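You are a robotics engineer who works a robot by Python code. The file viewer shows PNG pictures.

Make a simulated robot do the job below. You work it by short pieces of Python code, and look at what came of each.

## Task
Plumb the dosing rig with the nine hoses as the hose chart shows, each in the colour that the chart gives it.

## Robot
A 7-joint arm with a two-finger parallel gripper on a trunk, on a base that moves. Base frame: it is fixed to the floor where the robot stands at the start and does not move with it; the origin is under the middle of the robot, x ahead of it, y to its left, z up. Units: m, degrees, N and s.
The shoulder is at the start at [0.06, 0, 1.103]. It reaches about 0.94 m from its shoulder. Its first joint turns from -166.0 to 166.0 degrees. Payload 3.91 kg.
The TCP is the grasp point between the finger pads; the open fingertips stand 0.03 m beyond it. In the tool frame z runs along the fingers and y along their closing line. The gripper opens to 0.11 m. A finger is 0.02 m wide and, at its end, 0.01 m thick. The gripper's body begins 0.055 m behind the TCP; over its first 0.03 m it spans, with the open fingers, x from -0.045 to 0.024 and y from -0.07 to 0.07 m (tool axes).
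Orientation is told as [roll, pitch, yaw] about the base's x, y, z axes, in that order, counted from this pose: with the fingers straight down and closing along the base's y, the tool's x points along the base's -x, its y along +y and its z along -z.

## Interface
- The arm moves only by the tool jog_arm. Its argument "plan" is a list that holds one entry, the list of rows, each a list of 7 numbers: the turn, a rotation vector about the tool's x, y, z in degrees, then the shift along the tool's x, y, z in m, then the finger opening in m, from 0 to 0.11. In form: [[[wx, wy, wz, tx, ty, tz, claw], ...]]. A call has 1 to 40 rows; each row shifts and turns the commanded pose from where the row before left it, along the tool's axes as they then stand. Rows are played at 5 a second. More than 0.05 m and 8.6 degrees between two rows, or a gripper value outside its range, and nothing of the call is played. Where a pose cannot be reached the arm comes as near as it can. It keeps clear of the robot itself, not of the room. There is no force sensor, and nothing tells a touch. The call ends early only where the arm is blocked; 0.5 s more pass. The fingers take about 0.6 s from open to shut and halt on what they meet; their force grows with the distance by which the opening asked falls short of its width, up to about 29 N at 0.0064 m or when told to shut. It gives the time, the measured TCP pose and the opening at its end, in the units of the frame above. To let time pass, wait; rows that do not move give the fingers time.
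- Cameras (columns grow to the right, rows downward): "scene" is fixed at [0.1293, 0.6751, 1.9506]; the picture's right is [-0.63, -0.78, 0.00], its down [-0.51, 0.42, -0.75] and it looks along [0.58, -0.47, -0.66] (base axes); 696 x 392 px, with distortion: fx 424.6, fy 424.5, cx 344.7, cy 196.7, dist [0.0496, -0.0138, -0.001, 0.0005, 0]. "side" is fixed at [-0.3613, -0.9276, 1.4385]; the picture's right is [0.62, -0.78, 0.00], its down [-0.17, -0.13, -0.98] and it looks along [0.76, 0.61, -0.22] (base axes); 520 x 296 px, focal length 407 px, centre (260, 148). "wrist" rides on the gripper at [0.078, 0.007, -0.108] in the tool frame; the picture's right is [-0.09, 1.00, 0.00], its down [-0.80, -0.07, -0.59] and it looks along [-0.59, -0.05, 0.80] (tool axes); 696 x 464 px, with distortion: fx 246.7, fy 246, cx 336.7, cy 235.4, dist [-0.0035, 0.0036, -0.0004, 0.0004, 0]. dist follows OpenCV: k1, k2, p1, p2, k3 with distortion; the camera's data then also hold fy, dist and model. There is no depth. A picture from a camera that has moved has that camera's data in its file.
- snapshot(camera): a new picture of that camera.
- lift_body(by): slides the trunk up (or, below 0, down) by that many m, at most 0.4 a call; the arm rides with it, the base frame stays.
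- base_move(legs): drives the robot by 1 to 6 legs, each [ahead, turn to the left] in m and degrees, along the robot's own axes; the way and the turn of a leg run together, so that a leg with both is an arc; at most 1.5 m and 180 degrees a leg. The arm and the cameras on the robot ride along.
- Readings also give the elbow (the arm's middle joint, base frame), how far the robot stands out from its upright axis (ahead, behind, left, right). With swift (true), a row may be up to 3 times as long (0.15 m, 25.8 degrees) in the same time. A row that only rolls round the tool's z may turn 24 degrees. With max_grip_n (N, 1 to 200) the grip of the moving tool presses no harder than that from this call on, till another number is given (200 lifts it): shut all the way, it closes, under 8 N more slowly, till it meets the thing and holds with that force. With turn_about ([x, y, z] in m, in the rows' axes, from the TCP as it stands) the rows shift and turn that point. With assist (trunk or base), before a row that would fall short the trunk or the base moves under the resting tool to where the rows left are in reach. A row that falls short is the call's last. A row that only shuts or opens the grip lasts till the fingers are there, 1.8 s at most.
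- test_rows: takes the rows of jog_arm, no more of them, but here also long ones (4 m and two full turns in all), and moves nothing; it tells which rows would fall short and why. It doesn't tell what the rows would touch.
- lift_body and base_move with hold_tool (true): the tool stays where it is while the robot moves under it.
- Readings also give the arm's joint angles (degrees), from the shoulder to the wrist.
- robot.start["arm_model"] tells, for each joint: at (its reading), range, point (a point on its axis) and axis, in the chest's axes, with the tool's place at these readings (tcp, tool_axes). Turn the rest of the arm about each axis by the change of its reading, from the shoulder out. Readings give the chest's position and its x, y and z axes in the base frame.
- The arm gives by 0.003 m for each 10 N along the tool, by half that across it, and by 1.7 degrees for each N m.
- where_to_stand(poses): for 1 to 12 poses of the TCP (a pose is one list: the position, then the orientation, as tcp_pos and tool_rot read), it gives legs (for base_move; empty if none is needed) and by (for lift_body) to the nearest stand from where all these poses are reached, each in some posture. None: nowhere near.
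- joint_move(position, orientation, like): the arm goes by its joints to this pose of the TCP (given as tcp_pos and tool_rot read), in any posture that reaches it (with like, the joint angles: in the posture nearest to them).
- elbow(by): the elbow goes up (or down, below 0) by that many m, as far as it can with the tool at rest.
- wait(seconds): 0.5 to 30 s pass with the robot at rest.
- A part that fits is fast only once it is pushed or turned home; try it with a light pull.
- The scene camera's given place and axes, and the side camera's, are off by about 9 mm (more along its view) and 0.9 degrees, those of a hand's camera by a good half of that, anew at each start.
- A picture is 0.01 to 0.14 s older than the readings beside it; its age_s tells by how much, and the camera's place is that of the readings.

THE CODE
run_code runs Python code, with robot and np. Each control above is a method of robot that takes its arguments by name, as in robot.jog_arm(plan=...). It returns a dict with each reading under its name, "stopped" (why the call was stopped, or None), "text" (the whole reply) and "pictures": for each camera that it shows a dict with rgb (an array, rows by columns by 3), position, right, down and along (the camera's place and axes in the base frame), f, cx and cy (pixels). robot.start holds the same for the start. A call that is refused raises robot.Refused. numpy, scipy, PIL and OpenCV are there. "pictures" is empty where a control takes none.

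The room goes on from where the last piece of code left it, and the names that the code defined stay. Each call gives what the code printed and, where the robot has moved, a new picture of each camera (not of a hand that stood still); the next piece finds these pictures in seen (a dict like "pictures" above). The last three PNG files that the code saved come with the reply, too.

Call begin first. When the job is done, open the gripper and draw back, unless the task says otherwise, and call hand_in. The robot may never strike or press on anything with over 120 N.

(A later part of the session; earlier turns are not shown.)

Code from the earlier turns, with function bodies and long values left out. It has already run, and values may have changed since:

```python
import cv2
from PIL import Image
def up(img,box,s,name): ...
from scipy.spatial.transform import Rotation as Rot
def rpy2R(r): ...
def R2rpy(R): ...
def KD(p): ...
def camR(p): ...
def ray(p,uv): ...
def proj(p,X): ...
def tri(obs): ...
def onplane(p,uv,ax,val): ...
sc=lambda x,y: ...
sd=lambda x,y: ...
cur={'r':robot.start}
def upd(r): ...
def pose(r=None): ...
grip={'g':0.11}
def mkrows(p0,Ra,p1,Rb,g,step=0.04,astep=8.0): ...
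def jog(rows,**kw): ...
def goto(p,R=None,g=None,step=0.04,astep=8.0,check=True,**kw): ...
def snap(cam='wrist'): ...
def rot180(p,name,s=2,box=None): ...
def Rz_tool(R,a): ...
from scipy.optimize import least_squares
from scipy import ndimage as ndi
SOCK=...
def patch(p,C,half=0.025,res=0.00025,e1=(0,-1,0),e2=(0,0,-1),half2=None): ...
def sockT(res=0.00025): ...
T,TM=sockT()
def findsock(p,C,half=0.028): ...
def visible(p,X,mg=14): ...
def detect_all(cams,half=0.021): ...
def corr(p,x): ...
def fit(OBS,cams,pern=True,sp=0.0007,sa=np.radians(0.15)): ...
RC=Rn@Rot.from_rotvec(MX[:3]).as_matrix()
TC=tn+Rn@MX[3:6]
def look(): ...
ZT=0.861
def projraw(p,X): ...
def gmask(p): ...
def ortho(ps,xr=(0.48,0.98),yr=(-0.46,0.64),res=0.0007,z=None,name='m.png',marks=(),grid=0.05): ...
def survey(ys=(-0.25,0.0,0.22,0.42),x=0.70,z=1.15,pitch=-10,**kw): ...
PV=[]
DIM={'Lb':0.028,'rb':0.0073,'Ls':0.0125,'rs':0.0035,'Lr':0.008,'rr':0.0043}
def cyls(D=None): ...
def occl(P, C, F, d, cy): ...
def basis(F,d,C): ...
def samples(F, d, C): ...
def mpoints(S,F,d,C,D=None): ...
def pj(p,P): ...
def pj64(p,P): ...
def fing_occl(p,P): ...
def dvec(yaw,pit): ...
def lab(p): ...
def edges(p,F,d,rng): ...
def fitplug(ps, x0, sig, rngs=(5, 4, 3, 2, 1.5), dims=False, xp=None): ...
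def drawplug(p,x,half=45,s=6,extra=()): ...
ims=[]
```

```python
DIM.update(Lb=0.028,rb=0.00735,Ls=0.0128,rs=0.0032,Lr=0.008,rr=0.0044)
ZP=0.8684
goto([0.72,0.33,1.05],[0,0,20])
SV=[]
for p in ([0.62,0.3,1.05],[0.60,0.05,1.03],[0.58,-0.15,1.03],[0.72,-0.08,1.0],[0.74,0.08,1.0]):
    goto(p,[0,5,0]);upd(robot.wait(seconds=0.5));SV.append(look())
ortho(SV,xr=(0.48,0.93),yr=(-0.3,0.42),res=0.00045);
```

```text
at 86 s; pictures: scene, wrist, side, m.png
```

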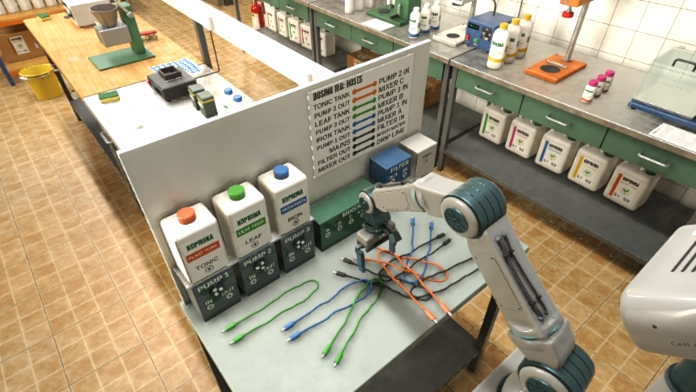

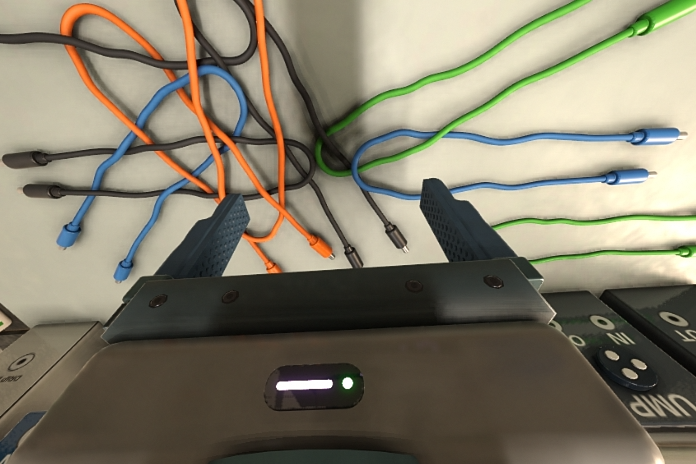

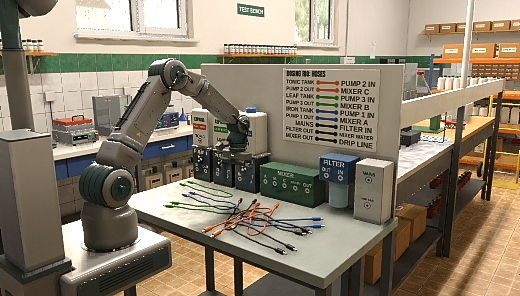

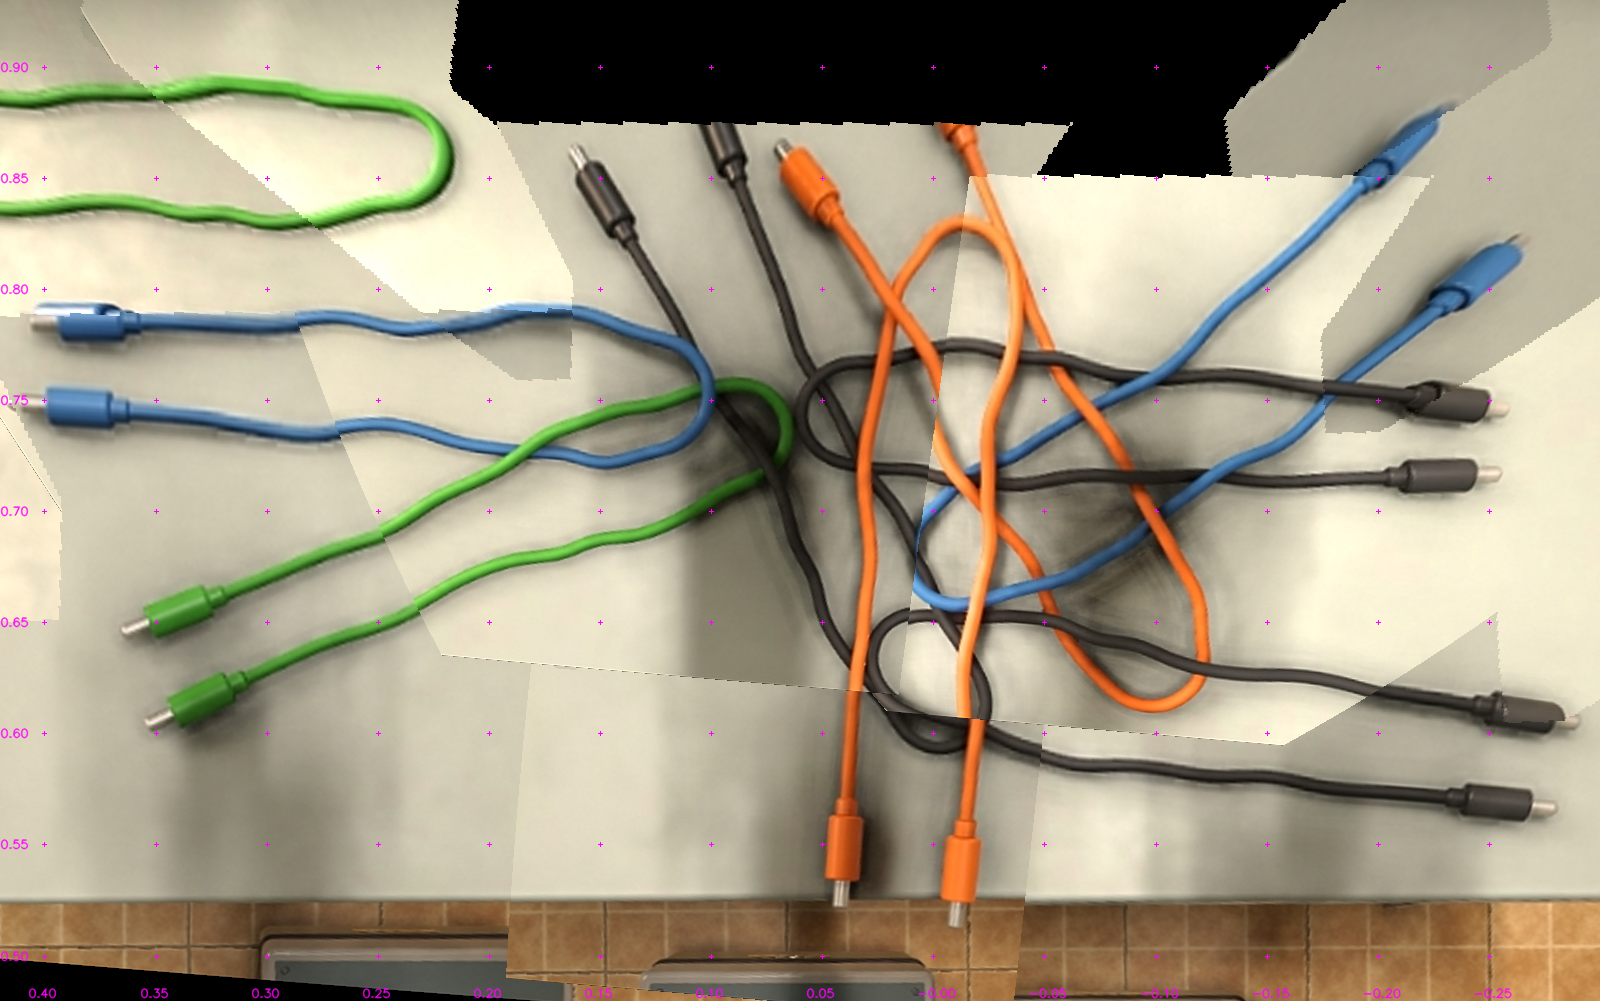

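```python
TILT=28.
def graspgeom(t=None,c=0.0013,sg=0.018):
    t=np.radians(TILT if t is None else t)
    f=np.array([-np.cos(t),0,np.sin(t)]);u=np.array([-np.sin(t),0,-np.cos(t)])
    h=0.0074-c
    if t>0.3: G=np.array([0.01,0,0.03])+h*u+h*(1/np.tan(t)-np.tan(t))/2*f
    else: G=np.array([0.01*np.sign(t),0,0.03])+h*u+0.009*np.sign(t)*f
    return G+sg*f,f,u
def grasppose(F,yaw,t=None,**kw):
    t=TILT if t is None else t
    R=rpy2R([0,-t,yaw]);Ft,f,u=graspgeom(t,**kw)
    return np.array(F)-R@Ft,R
def coarse(p,x0,dr=0.012,da=25):
    # gradient score search on the table
    L=cv2.GaussianBlur(lab(p),(0,0),1.0);gx=cv2.Sobel(L,cv2.CV_32F,1,0)/8;gy=cv2.Sobel(L,cv2.CV_32F,0,1)/8
    best=(-1,None);g=np.arange(-dr,dr+1e-9,0.0012);DX,DY=[a.ravel() for a in np.meshgrid(g,g)]
    for a in np.radians(np.arange(-da,da+.1,4)):
        d=dvec(x0[3]+a,x0[4]);F=np.array(x0[:3])-0.014*dvec(x0[3],x0[4])+0.014*d
        S=samples(F,d,p['position']);P,Tn=mpoints(S,F,d,p['position']);ok=~occl(P,p['position'],F,d,cyls());P,Tn,S=P[ok],Tn[ok],S[ok]
        uv=pj64(p,P);t=pj64(p,P+Tn*1e-4)-uv;t/=np.linalg.norm(t,axis=1)[:,None]
        Q=P[None]+np.stack([DX,DY,0*DX],1)[:,None,:]
        u,v,_=projraw(p,Q)
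        gg=np.linalg.norm(-cv2.remap(gx,u,v,cv2.INTER_LINEAR)*t[None,:,1,None]+cv2.remap(gy,u,v,cv2.INTER_LINEAR)*t[None,:,0,None],axis=-1)
        sc_=(np.sqrt(np.minimum(gg,10))*np.where(S[:,1]==1,1.5,1)).mean(1);j=sc_.argmax()
        if sc_[j]>best[0]: best=(sc_[j],np.r_[F+[DX[j],DY[j],0],x0[3]+a,x0[4]])
    return best[1]
def locate(p,F,yaw,z=None,dr=0.012,da=24,zs=0.0003,ps=0.03):
    x0=np.array([F[0],F[1],z or ZP,np.radians(yaw),0])
    x1=coarse(p,x0,dr,da)
    return fitplug([p],x1,[.01,.01,zs,.3,ps],rngs=(3,2,1.5))
def hover(F,yaw,h=0.045,g=0.04,t=None,back=0.0):
    P,R=grasppose([F[0],F[1],ZP],yaw,t)
    goto(P+[0,0,h]-back*dvec(np.radians(yaw),0),R,g=g);upd(robot.wait(seconds=0.5));return look()
p=hover([0.897,-0.002],20)
xx,q,n=locate(p,[0.897,-0.002],20);print(xx[:3],np.degrees(xx[3:]),q,n,p['gap'])
g=p['gap']/2
ex=[p['pt']+p['Rt']@np.array([a,s_*(g+b),0.03]) for a in(-.01,.01) for s_ in(-1,1) for b in (0,0.01)]
Image.fromarray(drawplug(p,xx,110,5,ex)).save('a.png')
```

```text
[ 0.8943 -0.0034  0.8682] [20.9487 -0.2125] 0.9186899662017822 50 0.04
at 88 s; pictures: scene, wrist, side, a.png
```

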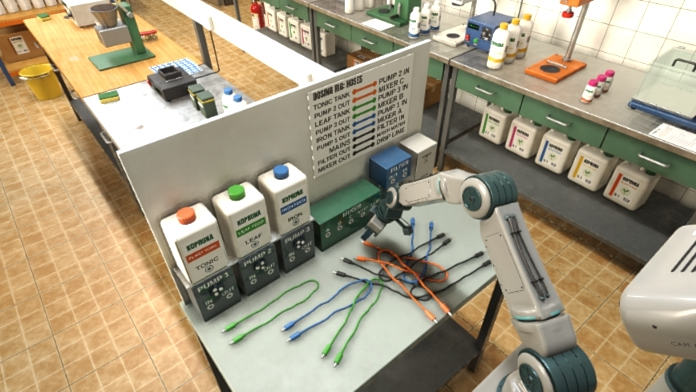

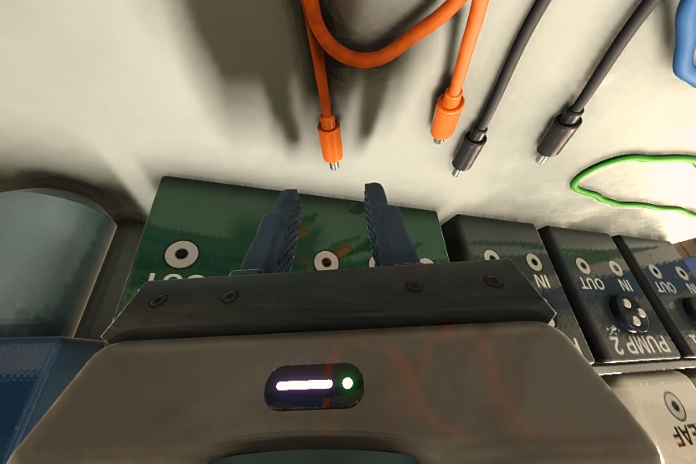

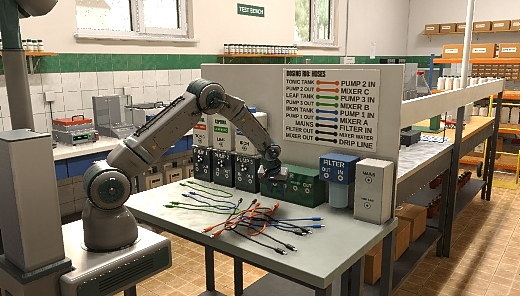

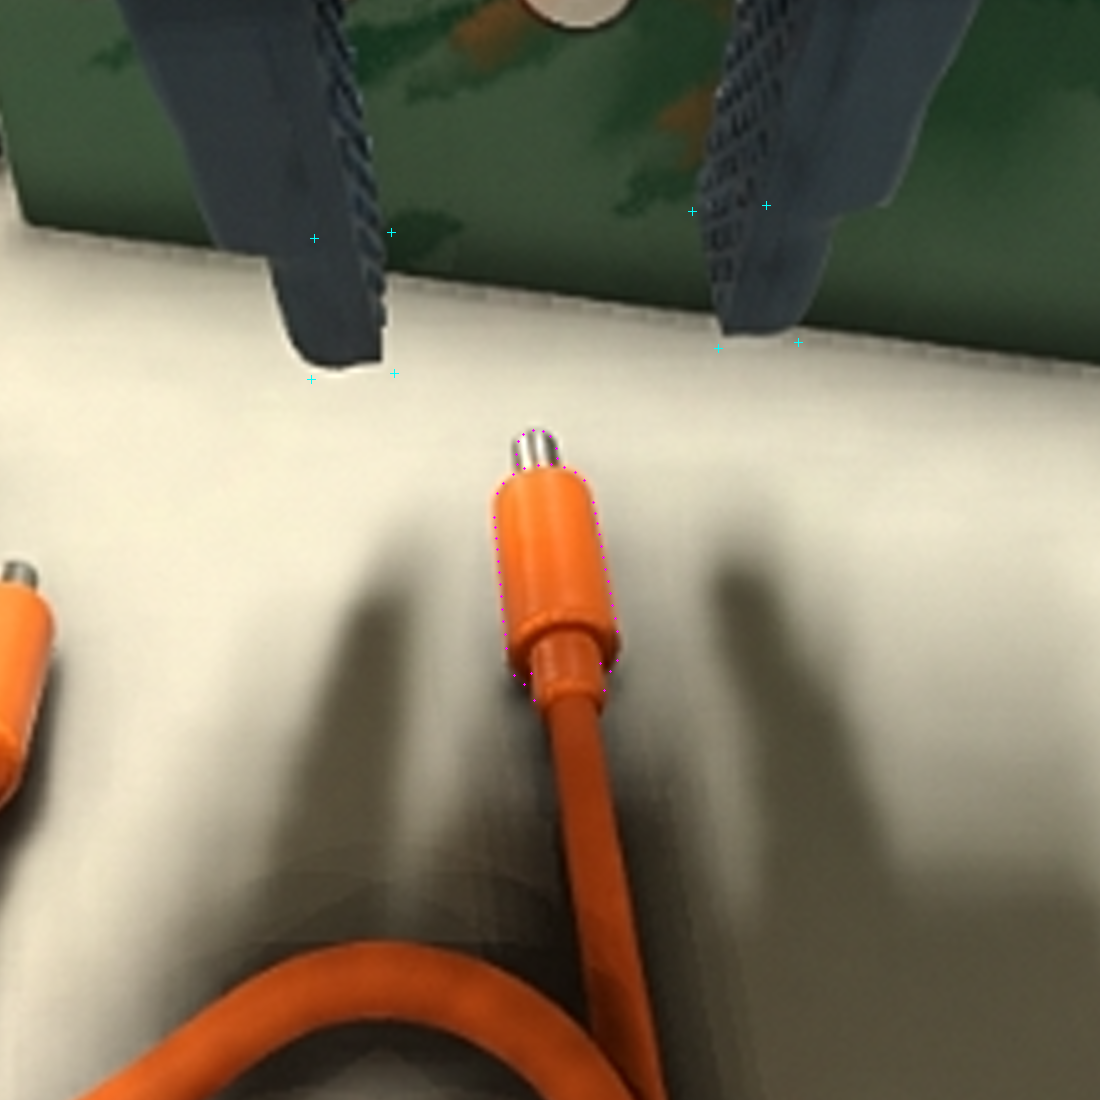

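```python
class Tr: pass
est={}
def setest(p): est['P']=p['pt'].copy();est['R']=p['Rt'].copy()
def mv(P,R=None,g=None,step=0.03,astep=7.0,check=True,**kw):
    # move relative to the tracked estimate
    R=est['R'] if R is None else np.array(R,float)
    if R.shape==(3,): R=rpy2R(R)
    if g is not None: grip['g']=g
    P=np.array(P,float)
    rows=mkrows(est['P'],est['R'],P,R,grip['g'],step,astep)
    if check and len(rows)<=40:
        t=robot.test_rows(plan=[rows])['text']
        if 'every row is in reach' not in t: raise RuntimeError('reach: '+t)
    r=jog(rows,**kw);est['P']=P.copy();est['R']=R.copy()
    p1,R1=pose();e=np.linalg.norm(p1-P);a=np.degrees(Rot.from_matrix(R1.T@R).magnitude())
    if e>0.006 or a>1.5 or r.get('stopped'):
        print('pose err',p1-P,a)
        if e>0.012 or a>3 or r.get('stopped'): est['P']=p1;est['R']=R1
    return r
def setgrip(g,n=1,**kw):
    grip['g']=g;r=jog([[0,0,0,0,0,0,g]]*n,**kw);return r['finger_gap']
def still():
    upd(robot.wait(seconds=0.5));return look()
def intool(p,x):
    F=p['Rt'].T@(x[:3]-p['pt']);d=p['Rt'].T@dvec(x[3],x[4]);return F,d
def toworld(p,F,d):
    D=p['Rt']@d;return np.r_[p['pt']+p['Rt']@F,np.arctan2(D[1],D[0]),np.arcsin(D[2])]
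setest(p)
P,R=grasppose(xx[:3]*[1,1,0]+[0,0,ZP],np.degrees(xx[3]))
mv(P+[0,0,0.012],R,g=0.032)
p2=still();x2,q,n=fitplug([p2],xx,[.01,.01,.0005,.3,.03],rngs=(4,3,2,1.5));print(x2[:3],np.degrees(x2[3:]),q,n,p2['pt']-est['P'],R2rpy(p2['Rt']))
mv(P,R,step=0.006)
p3=still();x3,q,n=fitplug([p3],xx,[.01,.01,.002,.3,.03],rngs=(4,3,2,1.5));print(x3[:3],np.degrees(x3[3:]),q,n,p3['pt']-est['P'],R2rpy(p3['Rt']))
print(intool(p3,x3),graspgeom())
Image.fromarray(np.hstack([drawplug(p2,x2,60,6),drawplug(p3,x3,60,6)])).save('a.png')
```

```text
[ 0.8948 -0.0023  0.8681] [21.3499  0.5276] 0.9514317512512207 48 [ 0.0001  0.0002 -0.    ] [ -0.0611 -28.2736  20.9017]
[ 0.8957 -0.0026  0.8684] [21.1996  0.203 ] 0.9775407910346985 46 [-0.0008 -0.0004  0.0001] [  0.0743 -28.196   20.7784]
(array([-0.0145,  0.0003,  0.0363]), array([-0.883 ,  0.0067,  0.4694])) (array([-0.0124,  0.    ,  0.035 ]), array([-0.8829,  0.    ,  0.4695]), array([-0.4695,  0.    , -0.8829]))
at 91 s; pictures: scene, wrist, side, a.png
```

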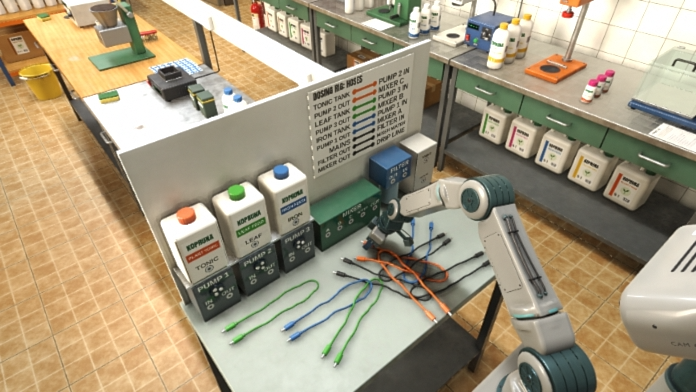

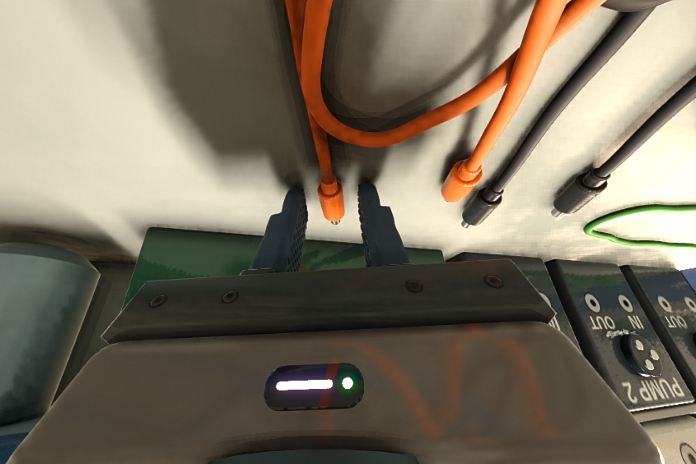

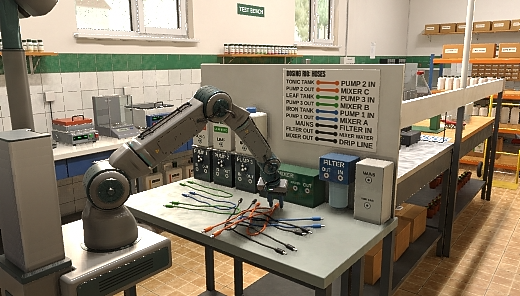

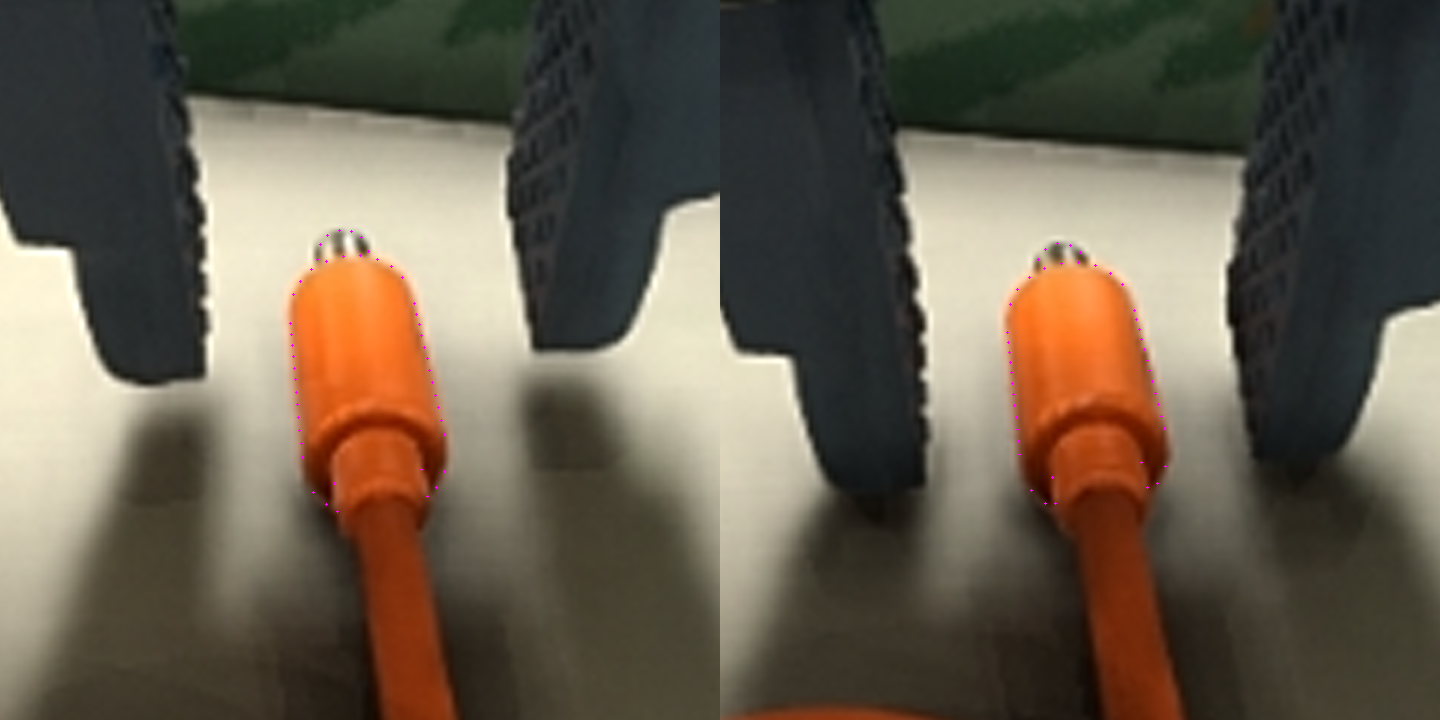

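```python
mv(est['P']+0.0015*dvec(xx[3],0))
print('gap',setgrip(0.0))
p4=still();x4,q,n=fitplug([p4],x3,[.003,.003,.001,.1,.03],rngs=(4,3,2,1.5));print(x4[:3],np.degrees(x4[3:]),q,n)
Fh,dh=intool(p4,x4);print(Fh,dh,p4['gap'])
NRM=dvec(np.radians(0.28),0)
def inspose(k,dist,Fh,dh,off=(0,0)):
    # tool pose that puts the plug face 'dist' before socket k, axis along the normal
    f=dh/np.linalg.norm(dh);y=np.array([0,1.,0]);y-=(y@f)*f;y/=np.linalg.norm(y);u=np.cross(f,y)
    Y=np.cross([0,0,1.],NRM)
    R=np.array([NRM,Y,[0,0,1.]]).T@np.array([f,y,u])
    return SOCK[k]-dist*NRM+off[0]*Y+np.array([0,0,off[1]])-R@Fh,R
mv(est['P']+[0,0,0.03],step=0.015)
P,R=inspose('C',0.035,Fh,dh);print(P,R2rpy(R))
mv(P,R,step=0.015)
p5=still();x5,q,n=fitplug([p5],toworld(p5,Fh,dh),[.001,.001,.001,.05,.05],rngs=(4,3,2,1.5));print(intool(p5,x5),q,n,p5['gap'])
Image.fromarray(np.hstack([drawplug(p4,x4,60,6),drawplug(p5,x5,60,6,[SOCK['C']])])).save('a.png')
```

```text
gap 0.0134
[ 0.8964 -0.002   0.8699] [19.5861  2.1623] 0.8773602247238159 20
[-0.0134 -0.      0.035 ] [-0.8982 -0.0203  0.4392] 0.0134
[0.8913 0.0053 0.9568] [ -0.     -26.0558   1.4441]
(array([-0.0135,  0.    ,  0.0349]), array([-0.8851, -0.016 ,  0.4652])) 0.761052131652832 18 0.0134
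at 95 s; pictures: scene, wrist, side, a.png
```

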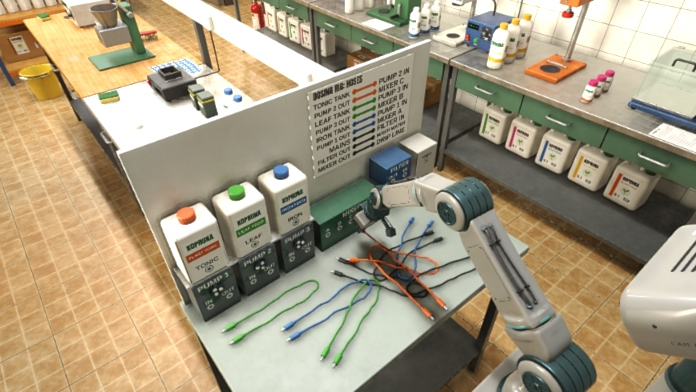

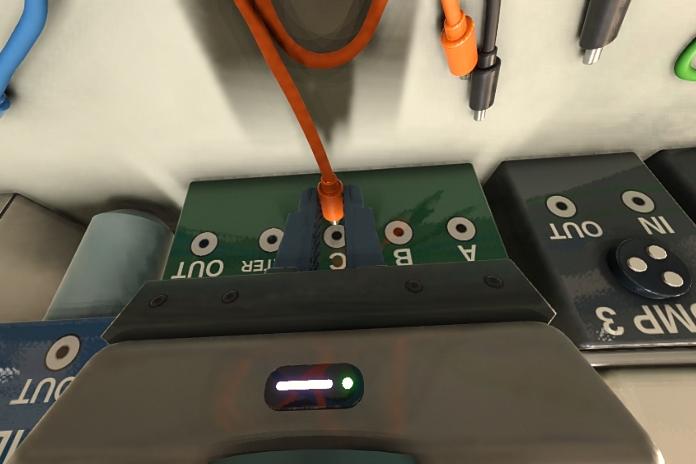

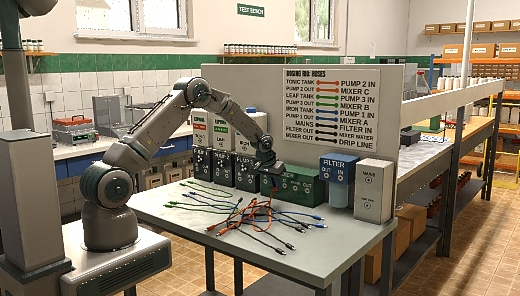

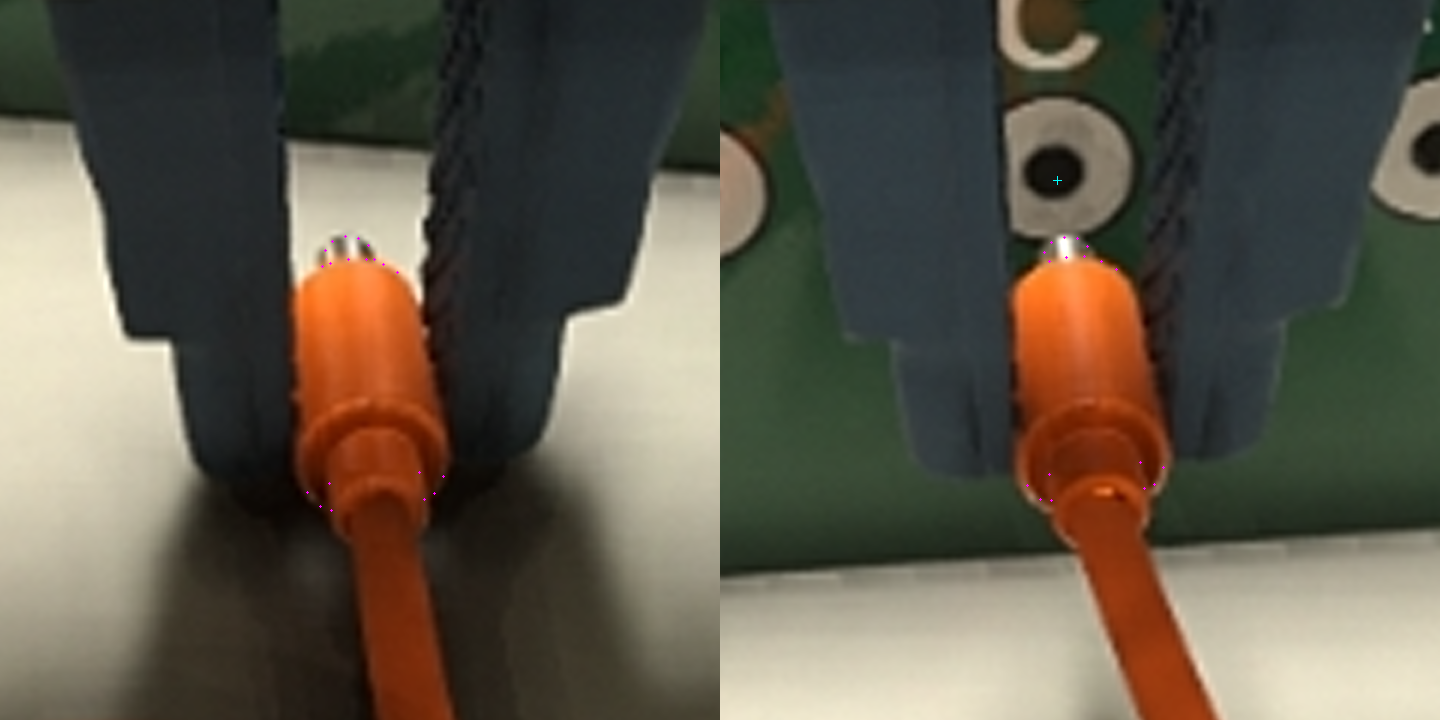

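```python
def samples(F,d,C):
    S=[]
    for sg in(-1,1):
        for t in np.linspace(0.08,0.92,12):S.append((0,0,t,sg))
        for t in np.linspace(0.15,0.9,6):S.append((1,0,t,sg))
    a,b,h,sc_=basis(F,d,C)
    for ci,n in((0,13),(1,5)):
        for ph in np.linspace(-65,65,n):
            S.append((ci,1,1,np.radians(ph)+(np.pi if sc_>0.005 else 0)))
    for ph in np.linspace(-80,80,17): S.append((0,1,0,np.radians(ph)+(np.pi if sc_<-0.035 else 0)))
    return np.array(S)
def fing_occl(p,P):
    if 'Rt' not in p: return np.zeros(len(P),bool)
    g=max(p.get('gap') or 0.11,0.0155)
    Q=(P-p['pt'])@p['Rt'];V=TC-Q;V/=np.linalg.norm(V,axis=1)[:,None]
    ts=np.arange(0.0,0.14,0.001);X=Q[:,None,:]+V[:,None,:]*ts[None,:,None]
    ay=np.abs(X[...,1])
    f=(np.abs(X[...,0])<0.0105)&(X[...,2]<0.030)&(ay>g/2-0.0002)&(ay<g/2+0.02)
    bd=(X[...,2]<-0.055)&(X[...,0]<0.026)&(ay<0.07)
    return (f|bd).any(1)
USED={}
def findsock2(p,C,half=0.016,rmax=0.0111):
    im=patch(p,C,half);g=im.astype(np.float32).mean(2)
    gg=np.arange(-46,47)*0.00025;M=(np.hypot(*np.meshgrid(gg,gg))<rmax).astype(np.float32)
    m=cv2.matchTemplate(g,T,cv2.TM_CCOEFF_NORMED,mask=M);m[~np.isfinite(m)]=0
    j,i=np.unravel_index(np.argmax(m),m.shape);s_=m[j,i]
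    if not(0<i<m.shape[1]-1 and 0<j<m.shape[0]-1): return None,0
    di=0.5*(m[j,i-1]-m[j,i+1])/(m[j,i-1]-2*m[j,i]+m[j,i+1]);dj=0.5*(m[j-1,i]-m[j+1,i])/(m[j-1,i]-2*m[j,i]+m[j+1,i])
    c=(m.shape[0]-1)/2
    return np.array(C)+np.array([0,-(i+di-c),-(j+dj-c)])*0.00025,s_
def refine(p,target=None,verbose=True):
    m=gmask(p);obs=[]
    for k,C in SOCK.items():
        if k in USED: continue
        c=(C-p['position'])@camR(p)
        if c[2]<0.03 or abs(c[0]/c[2])>1.4 or abs(c[1]/c[2])>1: continue
        ring=C+0.011*np.array([[0,np.cos(a),np.sin(a)] for a in np.linspace(0,6.28,12)])
        uv=pj64(p,ring)
        if uv.min()<2 or uv[:,0].max()>693 or uv[:,1].max()>460: continue
        if k==target: X,s_=findsock2(p,C,rmax=0.0058);thr=0.85
        else:
            if m[uv[:,1].astype(int),uv[:,0].astype(int)].any(): continue
            X,s_=findsock2(p,C);thr=0.62
        if s_>thr: obs.append((k,pj64(p,X[None])[0],s_))
    def mk(x):
        q={a:b for a,b in p.items() if a!='_R'};dR=Rot.from_rotvec(x[:3]).as_matrix()
        q['Rt']=dR@p['Rt'];q['pt']=p['pt']+x[3:];R=dR@camR(p);q['position']=q['pt']+dR@(p['position']-p['pt'])
        q['right'],q['down'],q['along']=R.T;return q
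    if not obs:
        print('no sockets seen');return p
    def res(x):
        e=(pj64(mk(x),np.array([SOCK[o[0]] for o in obs]))-np.array([o[1] for o in obs])).ravel()/0.2
        return np.r_[np.sign(e)*np.sqrt(2*np.log1p(e*e/2)),x[:3]/np.radians(0.2),x[3:]/0.0012]
    def res0(x):
        e=(pj64(mk(x),np.array([SOCK[o[0]] for o in obs]))-np.array([o[1] for o in obs])).ravel()/0.3
        return np.r_[e,x[:3]/np.radians(0.2),x[3:]/0.0012]
    s=least_squares(res0,np.zeros(6),x_scale=[.003]*3+[.001]*3,loss='soft_l1');s=least_squares(res,s.x,x_scale=[.003]*3+[.001]*3)
    q=mk(s.x);e=pj64(q,np.array([SOCK[o[0]] for o in obs]))-np.array([o[1] for o in obs])
    if verbose: print(' refine',np.round(s.x[3:]*1000,1),np.round(np.degrees(s.x[:3]),2),[(o[0],round(float(np.hypot(*a)),2)) for o,a in zip(obs,e)])
    return q
def inhand(p,Fh,dh,sp=0.001,sa=0.02):
    x,q,n=fitplug([p],toworld(p,Fh,dh),[sp,sp,sp,0.01,sa],rngs=(4,3,2,1.5));F,d=intool(p,x)
    print(' inhand',np.round(F*1000,1),'tilt %.1f yaw %.1f q %.2f n %d'%(np.degrees(np.arctan2(d[2],-d[0])),np.degrees(d[1]),q,n));return F,d,x
Ft,f,u=graspgeom()
F0=intool(p3,x3)[0]-0.0015*f;F0[1]=0;print(F0)
for pp in (p4,p5): Fh,dh,x5=inhand(pp,F0,f)
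q5=refine(p5,'C');setest(q5)
P,R=inspose('C',0.016,Fh,dh);mv(P,R,step=0.01)
p6=still();q6=refine(p6,'C');F6,d6,x6=inhand(q6,F0,f)
print('face rel socket',(x6[:3]-SOCK['C'])*1000,np.degrees(x6[3:]))
Image.fromarray(np.hstack([drawplug(q5,toworld(q5,Fh,dh),60,6,[SOCK['C']]),drawplug(q6,x6,60,6,[SOCK['C']])])).save('a.png')
```

```text
[-0.0132  0.      0.0356]
 inhand [-13.    0.2  34.4] tilt 26.4 yaw -0.3 q 0.83 n 41
 inhand [-13.5   0.2  34.8] tilt 27.4 yaw -0.3 q 0.83 n 41
 refine [-1.  -0.4 -0.8] [ 0.01 -0.   -0.04] [('p3in', 0.06), ('p3out', 0.03), ('A', 0.03), ('C', 0.14), ('MO', 0.07), ('fout', 0.09)]
 refine [ 1.1  0.5 -0.4] [ 0.08 -0.1   0.06] [('p3in', 0.07), ('p3out', 0.06), ('A', 0.06), ('MO', 0.14), ('fout', 0.09)]
 inhand [-12.8   0.2  33.9] tilt 25.8 yaw -0.3 q 0.90 n 41
face rel socket [-17.148    0.4468  -0.6408] [0.3941 1.4614]
at 97 s; pictures: scene, wrist, side, a.png
```

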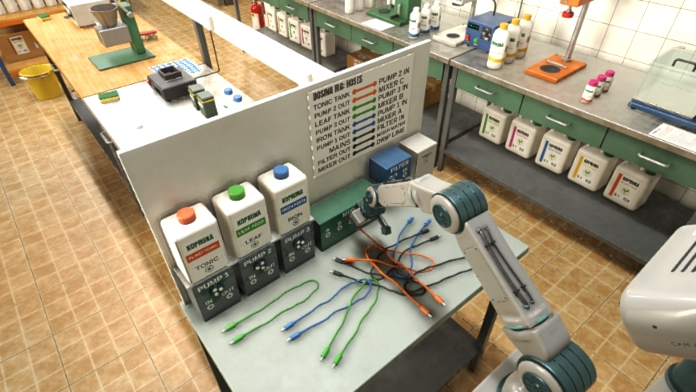

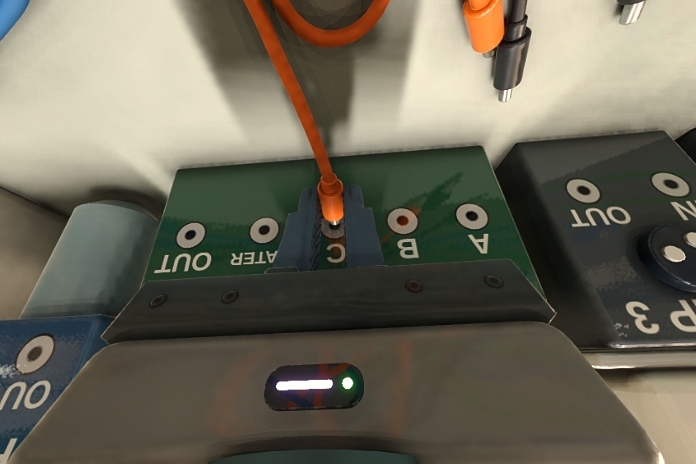

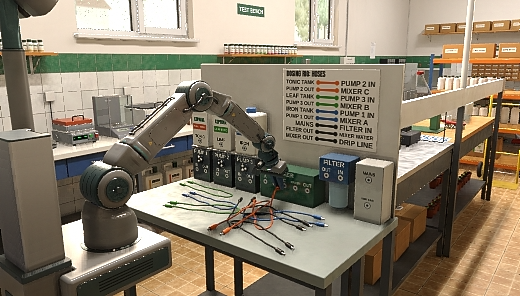

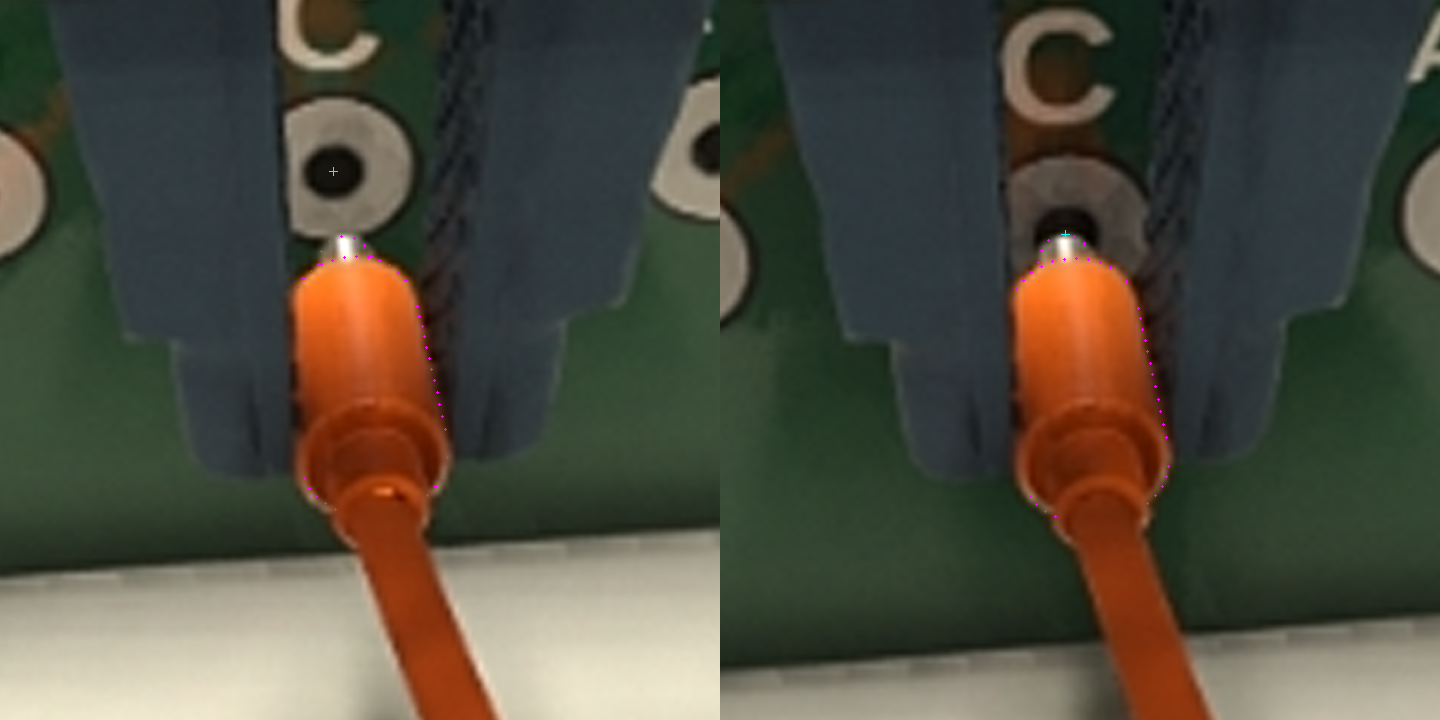

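```python
setest(q6)
P,R=inspose('C',0.0155,Fh,dh);mv(P,R)
ims=[]
for dist in (0.010,0.005,0.001):
    P,R=inspose('C',dist,Fh,dh);mv(P,R,step=0.003)
    p6=still();q6=refine(p6);F6,d6,x6=inhand(q6,Fh,dh)
    xr=toworld(q6,Fh,dh)
    print(dist,'face rel socket',(xr[:3]-SOCK['C'])*1000,np.degrees(xr[3:]))
    ims.append(drawplug(q6,x6,45,6,[SOCK['C']]))
    if (SOCK['C'][0]-xr[0])-dist>0.0025: break
Image.fromarray(np.hstack(ims)).save('a.png')
```

```text
refine [ 0.1  0.3 -0.5] [ 0.03 -0.09 -0.01] [('p3out', 0.04), ('A', 0.07), ('B', 0.13), ('MO', 0.1), ('fout', 0.05)]
 inhand [-12.5   0.4  33.5] tilt 26.1 yaw -0.2 q 0.88 n 42
0.01 face rel socket [-10.4272  -0.0957   0.2295] [ 0.372  -0.0829]
 refine [ 1.1 -1.2  0.7] [-0.01 -0.03  0.06] [('p3out', 0.03), ('A', 0.14), ('B', 0.26), ('MO', 0.03)]
 inhand [-12.5   0.3  33.4] tilt 25.9 yaw -0.4 q 0.76 n 42
0.005 face rel socket [-7.208  -0.3756 -0.6157] [ 0.4571 -0.4294]
 refine [-0.8 -0.7  0.1] [0.04 0.01 0.06] [('p3out', 0.01), ('A', 0.08), ('B', 0.11), ('MO', 0.01)]
 inhand [-12.6   0.3  33.4] tilt 25.7 yaw -0.3 q 0.76 n 42
0.001 face rel socket [-4.2877 -0.3186 -0.5678] [ 0.3676 -0.4846]
at 101 s; pictures: scene, wrist, side, a.png
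```

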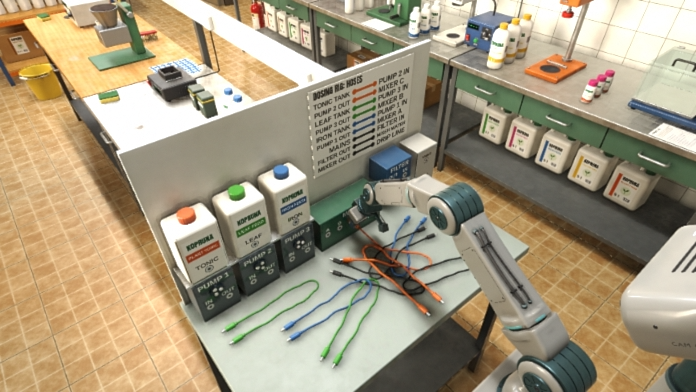

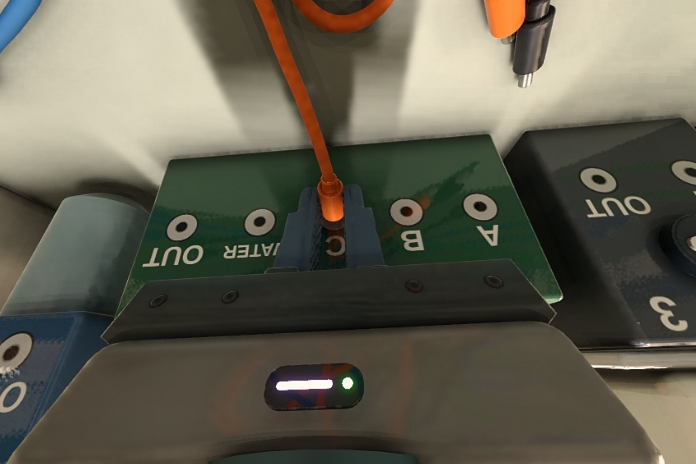

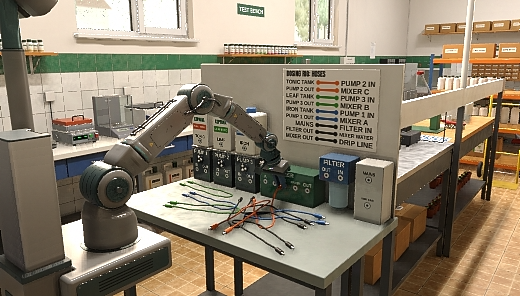

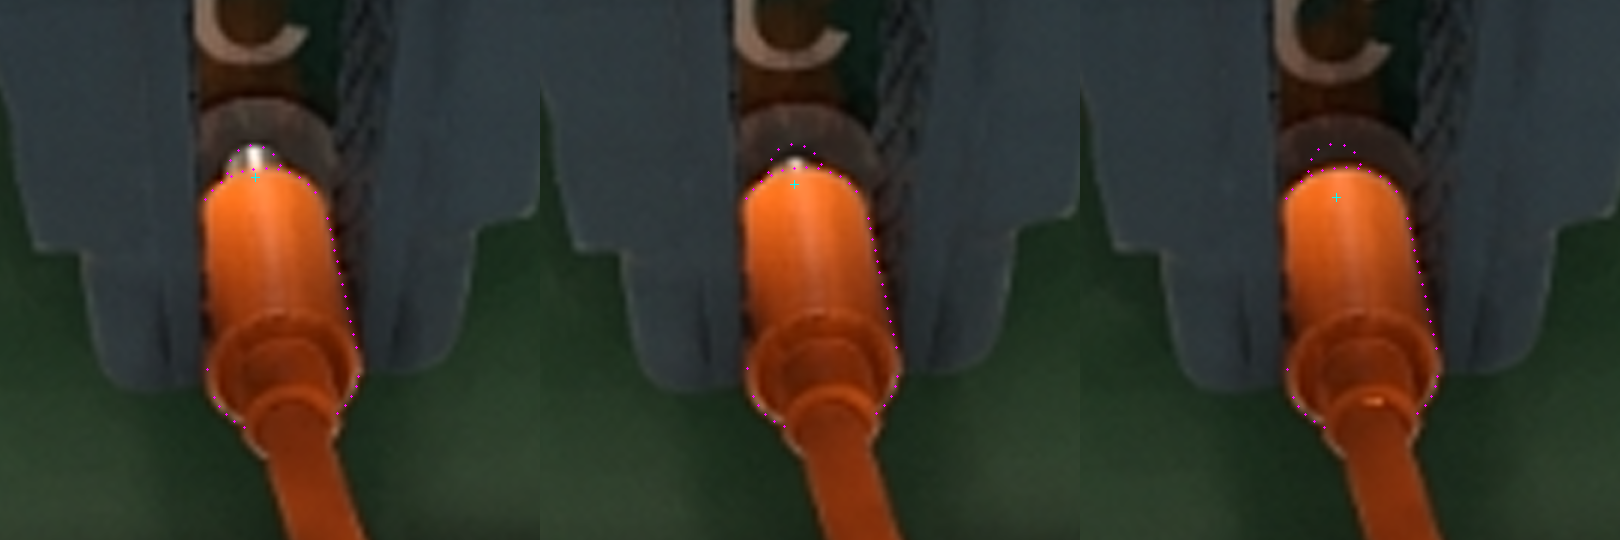

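```python
ims=[]
for dist in (-0.002,-0.004,-0.006):
    P,R=inspose('C',dist,Fh,dh);mv(P,R,step=0.003)
    p6=still();q6=refine(p6);F6,d6,x6=inhand(q6,Fh,dh)
    xr=toworld(q6,Fh,dh)
    print(dist,'face rel socket',(xr[:3]-SOCK['C'])*1000,np.degrees(xr[3:]))
    ims.append(drawplug(q6,x6,45,6,[SOCK['C']]))
Image.fromarray(np.hstack(ims)).save('a.png')
```

```text
refine [-1.  -0.6 -0.5] [-0.04  0.01  0.06] [('p3out', 0.03), ('A', 0.09), ('B', 0.09), ('MO', 0.02)]
 inhand [-12.5   0.3  33.3] tilt 25.6 yaw -0.3 q 0.81 n 42
-0.002 face rel socket [-2.9592 -0.3097 -0.463 ] [ 0.3391 -1.0453]
 refine [ 0.2 -0.3  0.6] [-0.   -0.02  0.06] [('p3out', 0.01), ('A', 0.1), ('B', 0.12), ('MO', 0.02)]
 inhand [-12.6   0.3  33.4] tilt 25.6 yaw -0.3 q 0.83 n 42
-0.004 face rel socket [-1.9664 -0.3149 -0.494 ] [ 0.2915 -1.0748]
 refine [-1.1 -0.7 -0.5] [0.05 0.02 0.04] [('p3out', 0.05), ('A', 0.05), ('B', 0.14), ('W', 0.17), ('MO', 0.08)]
 inhand [-12.7   0.4  33.4] tilt 25.2 yaw -0.2 q 0.84 n 42
-0.006 face rel socket [ 1.8122 -0.2416 -0.5262] [ 0.3602 -0.8433]
at 104 s; pictures: scene, wrist, side, a.png
```

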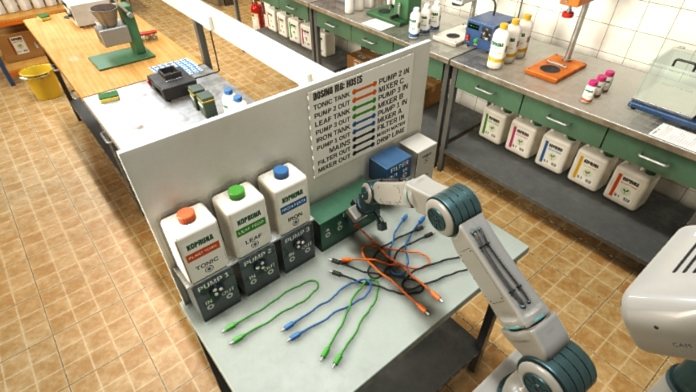

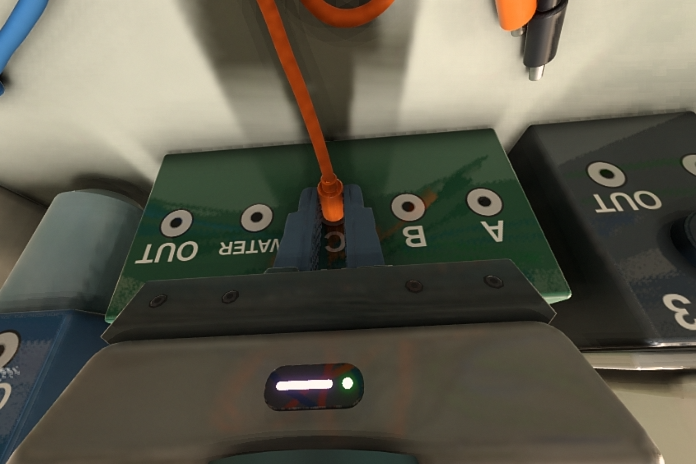

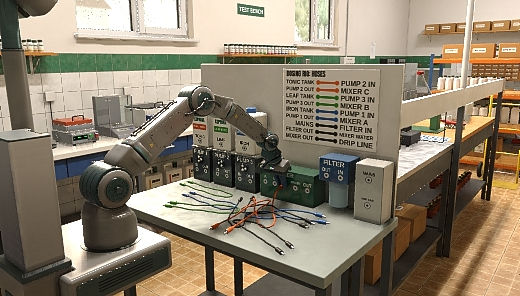

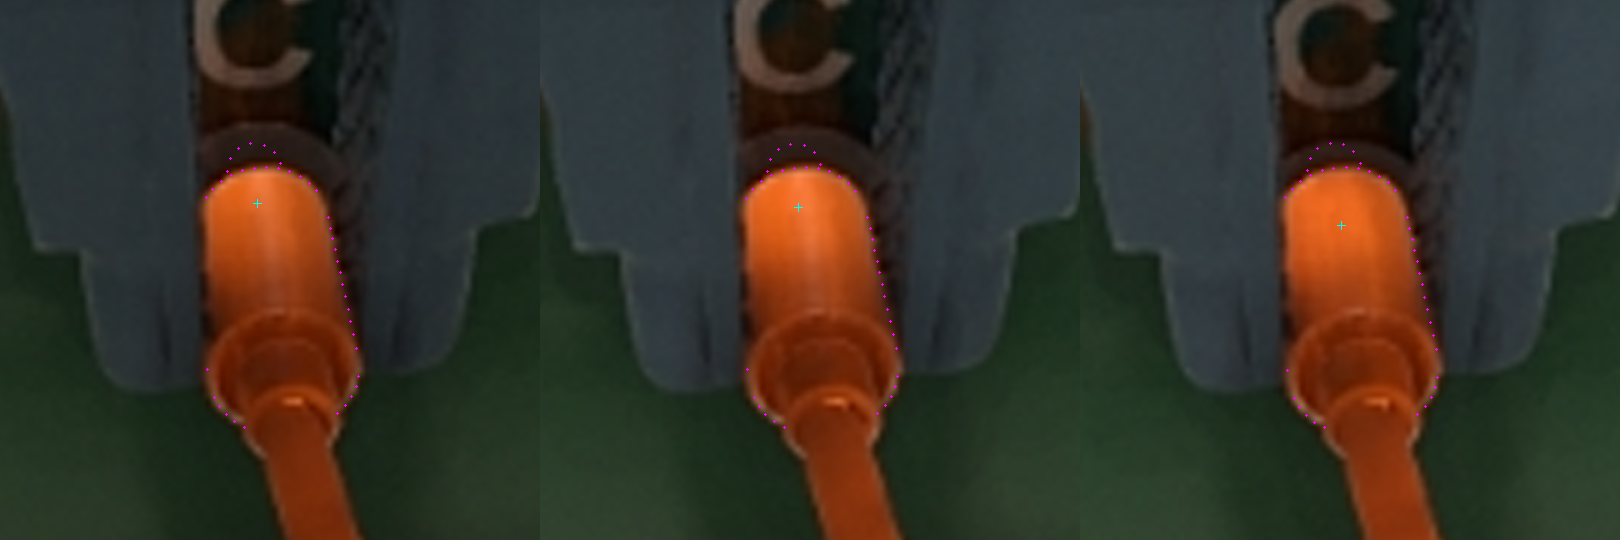

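```python
ims=[]
for dist in (-0.008,-0.002,0.001,-0.002):
    P,R=inspose('C',dist,Fh,dh);mv(P,R,step=0.003)
    p6=still();q6=refine(p6,verbose=False);F6,d6,x6=inhand(q6,Fh,dh)
    xr=toworld(q6,Fh,dh)
    print(dist,'face rel socket',(xr[:3]-SOCK['C'])*1000,np.degrees(xr[3:]),(x6[:3]-SOCK['C'])*1000)
setgrip(0.03)
p7=still();q7=refine(p7);x7,q,n=fitplug([q7],x6,[.002,.001,.0003,.05,.05],rngs=(3,2,1.5));print((x7[:3]-SOCK['C'])*1000,np.degrees(x7[3:]),q,n)
mv(est['P']+[-0.01,0,0.04],step=0.015)
p8=still();q8=refine(p8);x8,q,n=fitplug([q8],x6,[.002,.001,.0003,.05,.05],rngs=(3,2,1.5));print((x8[:3]-SOCK['C'])*1000,np.degrees(x8[3:]),q,n)
Image.fromarray(np.hstack([drawplug(q7,x7,45,6,[SOCK['C']]),drawplug(q8,x8,45,6,[SOCK['C']])])).save('a.png')
```

```text
inhand [-12.7   0.3  33.5] tilt 25.3 yaw -0.3 q 0.84 n 42
-0.008 face rel socket [ 1.9104 -0.2934 -0.537 ] [ 0.3674 -0.9187] [ 0.5813 -0.1662  0.304 ]
 inhand [-12.6   0.3  33.4] tilt 25.4 yaw -0.2 q 0.81 n 42
-0.002 face rel socket [ 1.8779 -0.2373 -0.5572] [ 0.2335 -0.4275] [ 0.4599 -0.0869  0.3228]
 inhand [-12.6   0.3  33.4] tilt 25.4 yaw -0.2 q 0.83 n 42
0.001 face rel socket [ 1.8858 -0.265  -0.6155] [0.197  0.3153] [ 0.4606 -0.1187  0.2376]
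 inhand [-12.6   0.3  33.4] tilt 25.4 yaw -0.3 q 0.84 n 42
-0.002 face rel socket [ 1.7756 -0.228  -0.5673] [ 0.1635 -0.1113] [ 0.3717 -0.105   0.2975]
 refine [-0.9 -1.  -1. ] [ 0.06  0.03 -0.  ] [('p3out', 0.03), ('A', 0.04), ('MO', 0.02)]
[-0.4365  0.0107  0.5107] [0.4839 2.6141] 0.874119222164154 54
 refine [-0.2 -1.1 -0.9] [ 0.01 -0.01  0.03] [('p3in', 0.06), ('p3out', 0.02), ('A', 0.05), ('B', 0.1), ('W', 0.12), ('MO', 0.03), ('fout', 0.03)]
[-0.7629  0.0353  0.469 ] [0.5706 0.1237] 0.8644565939903259 58
at 111 s; pictures: scene, wrist, side, a.png
```

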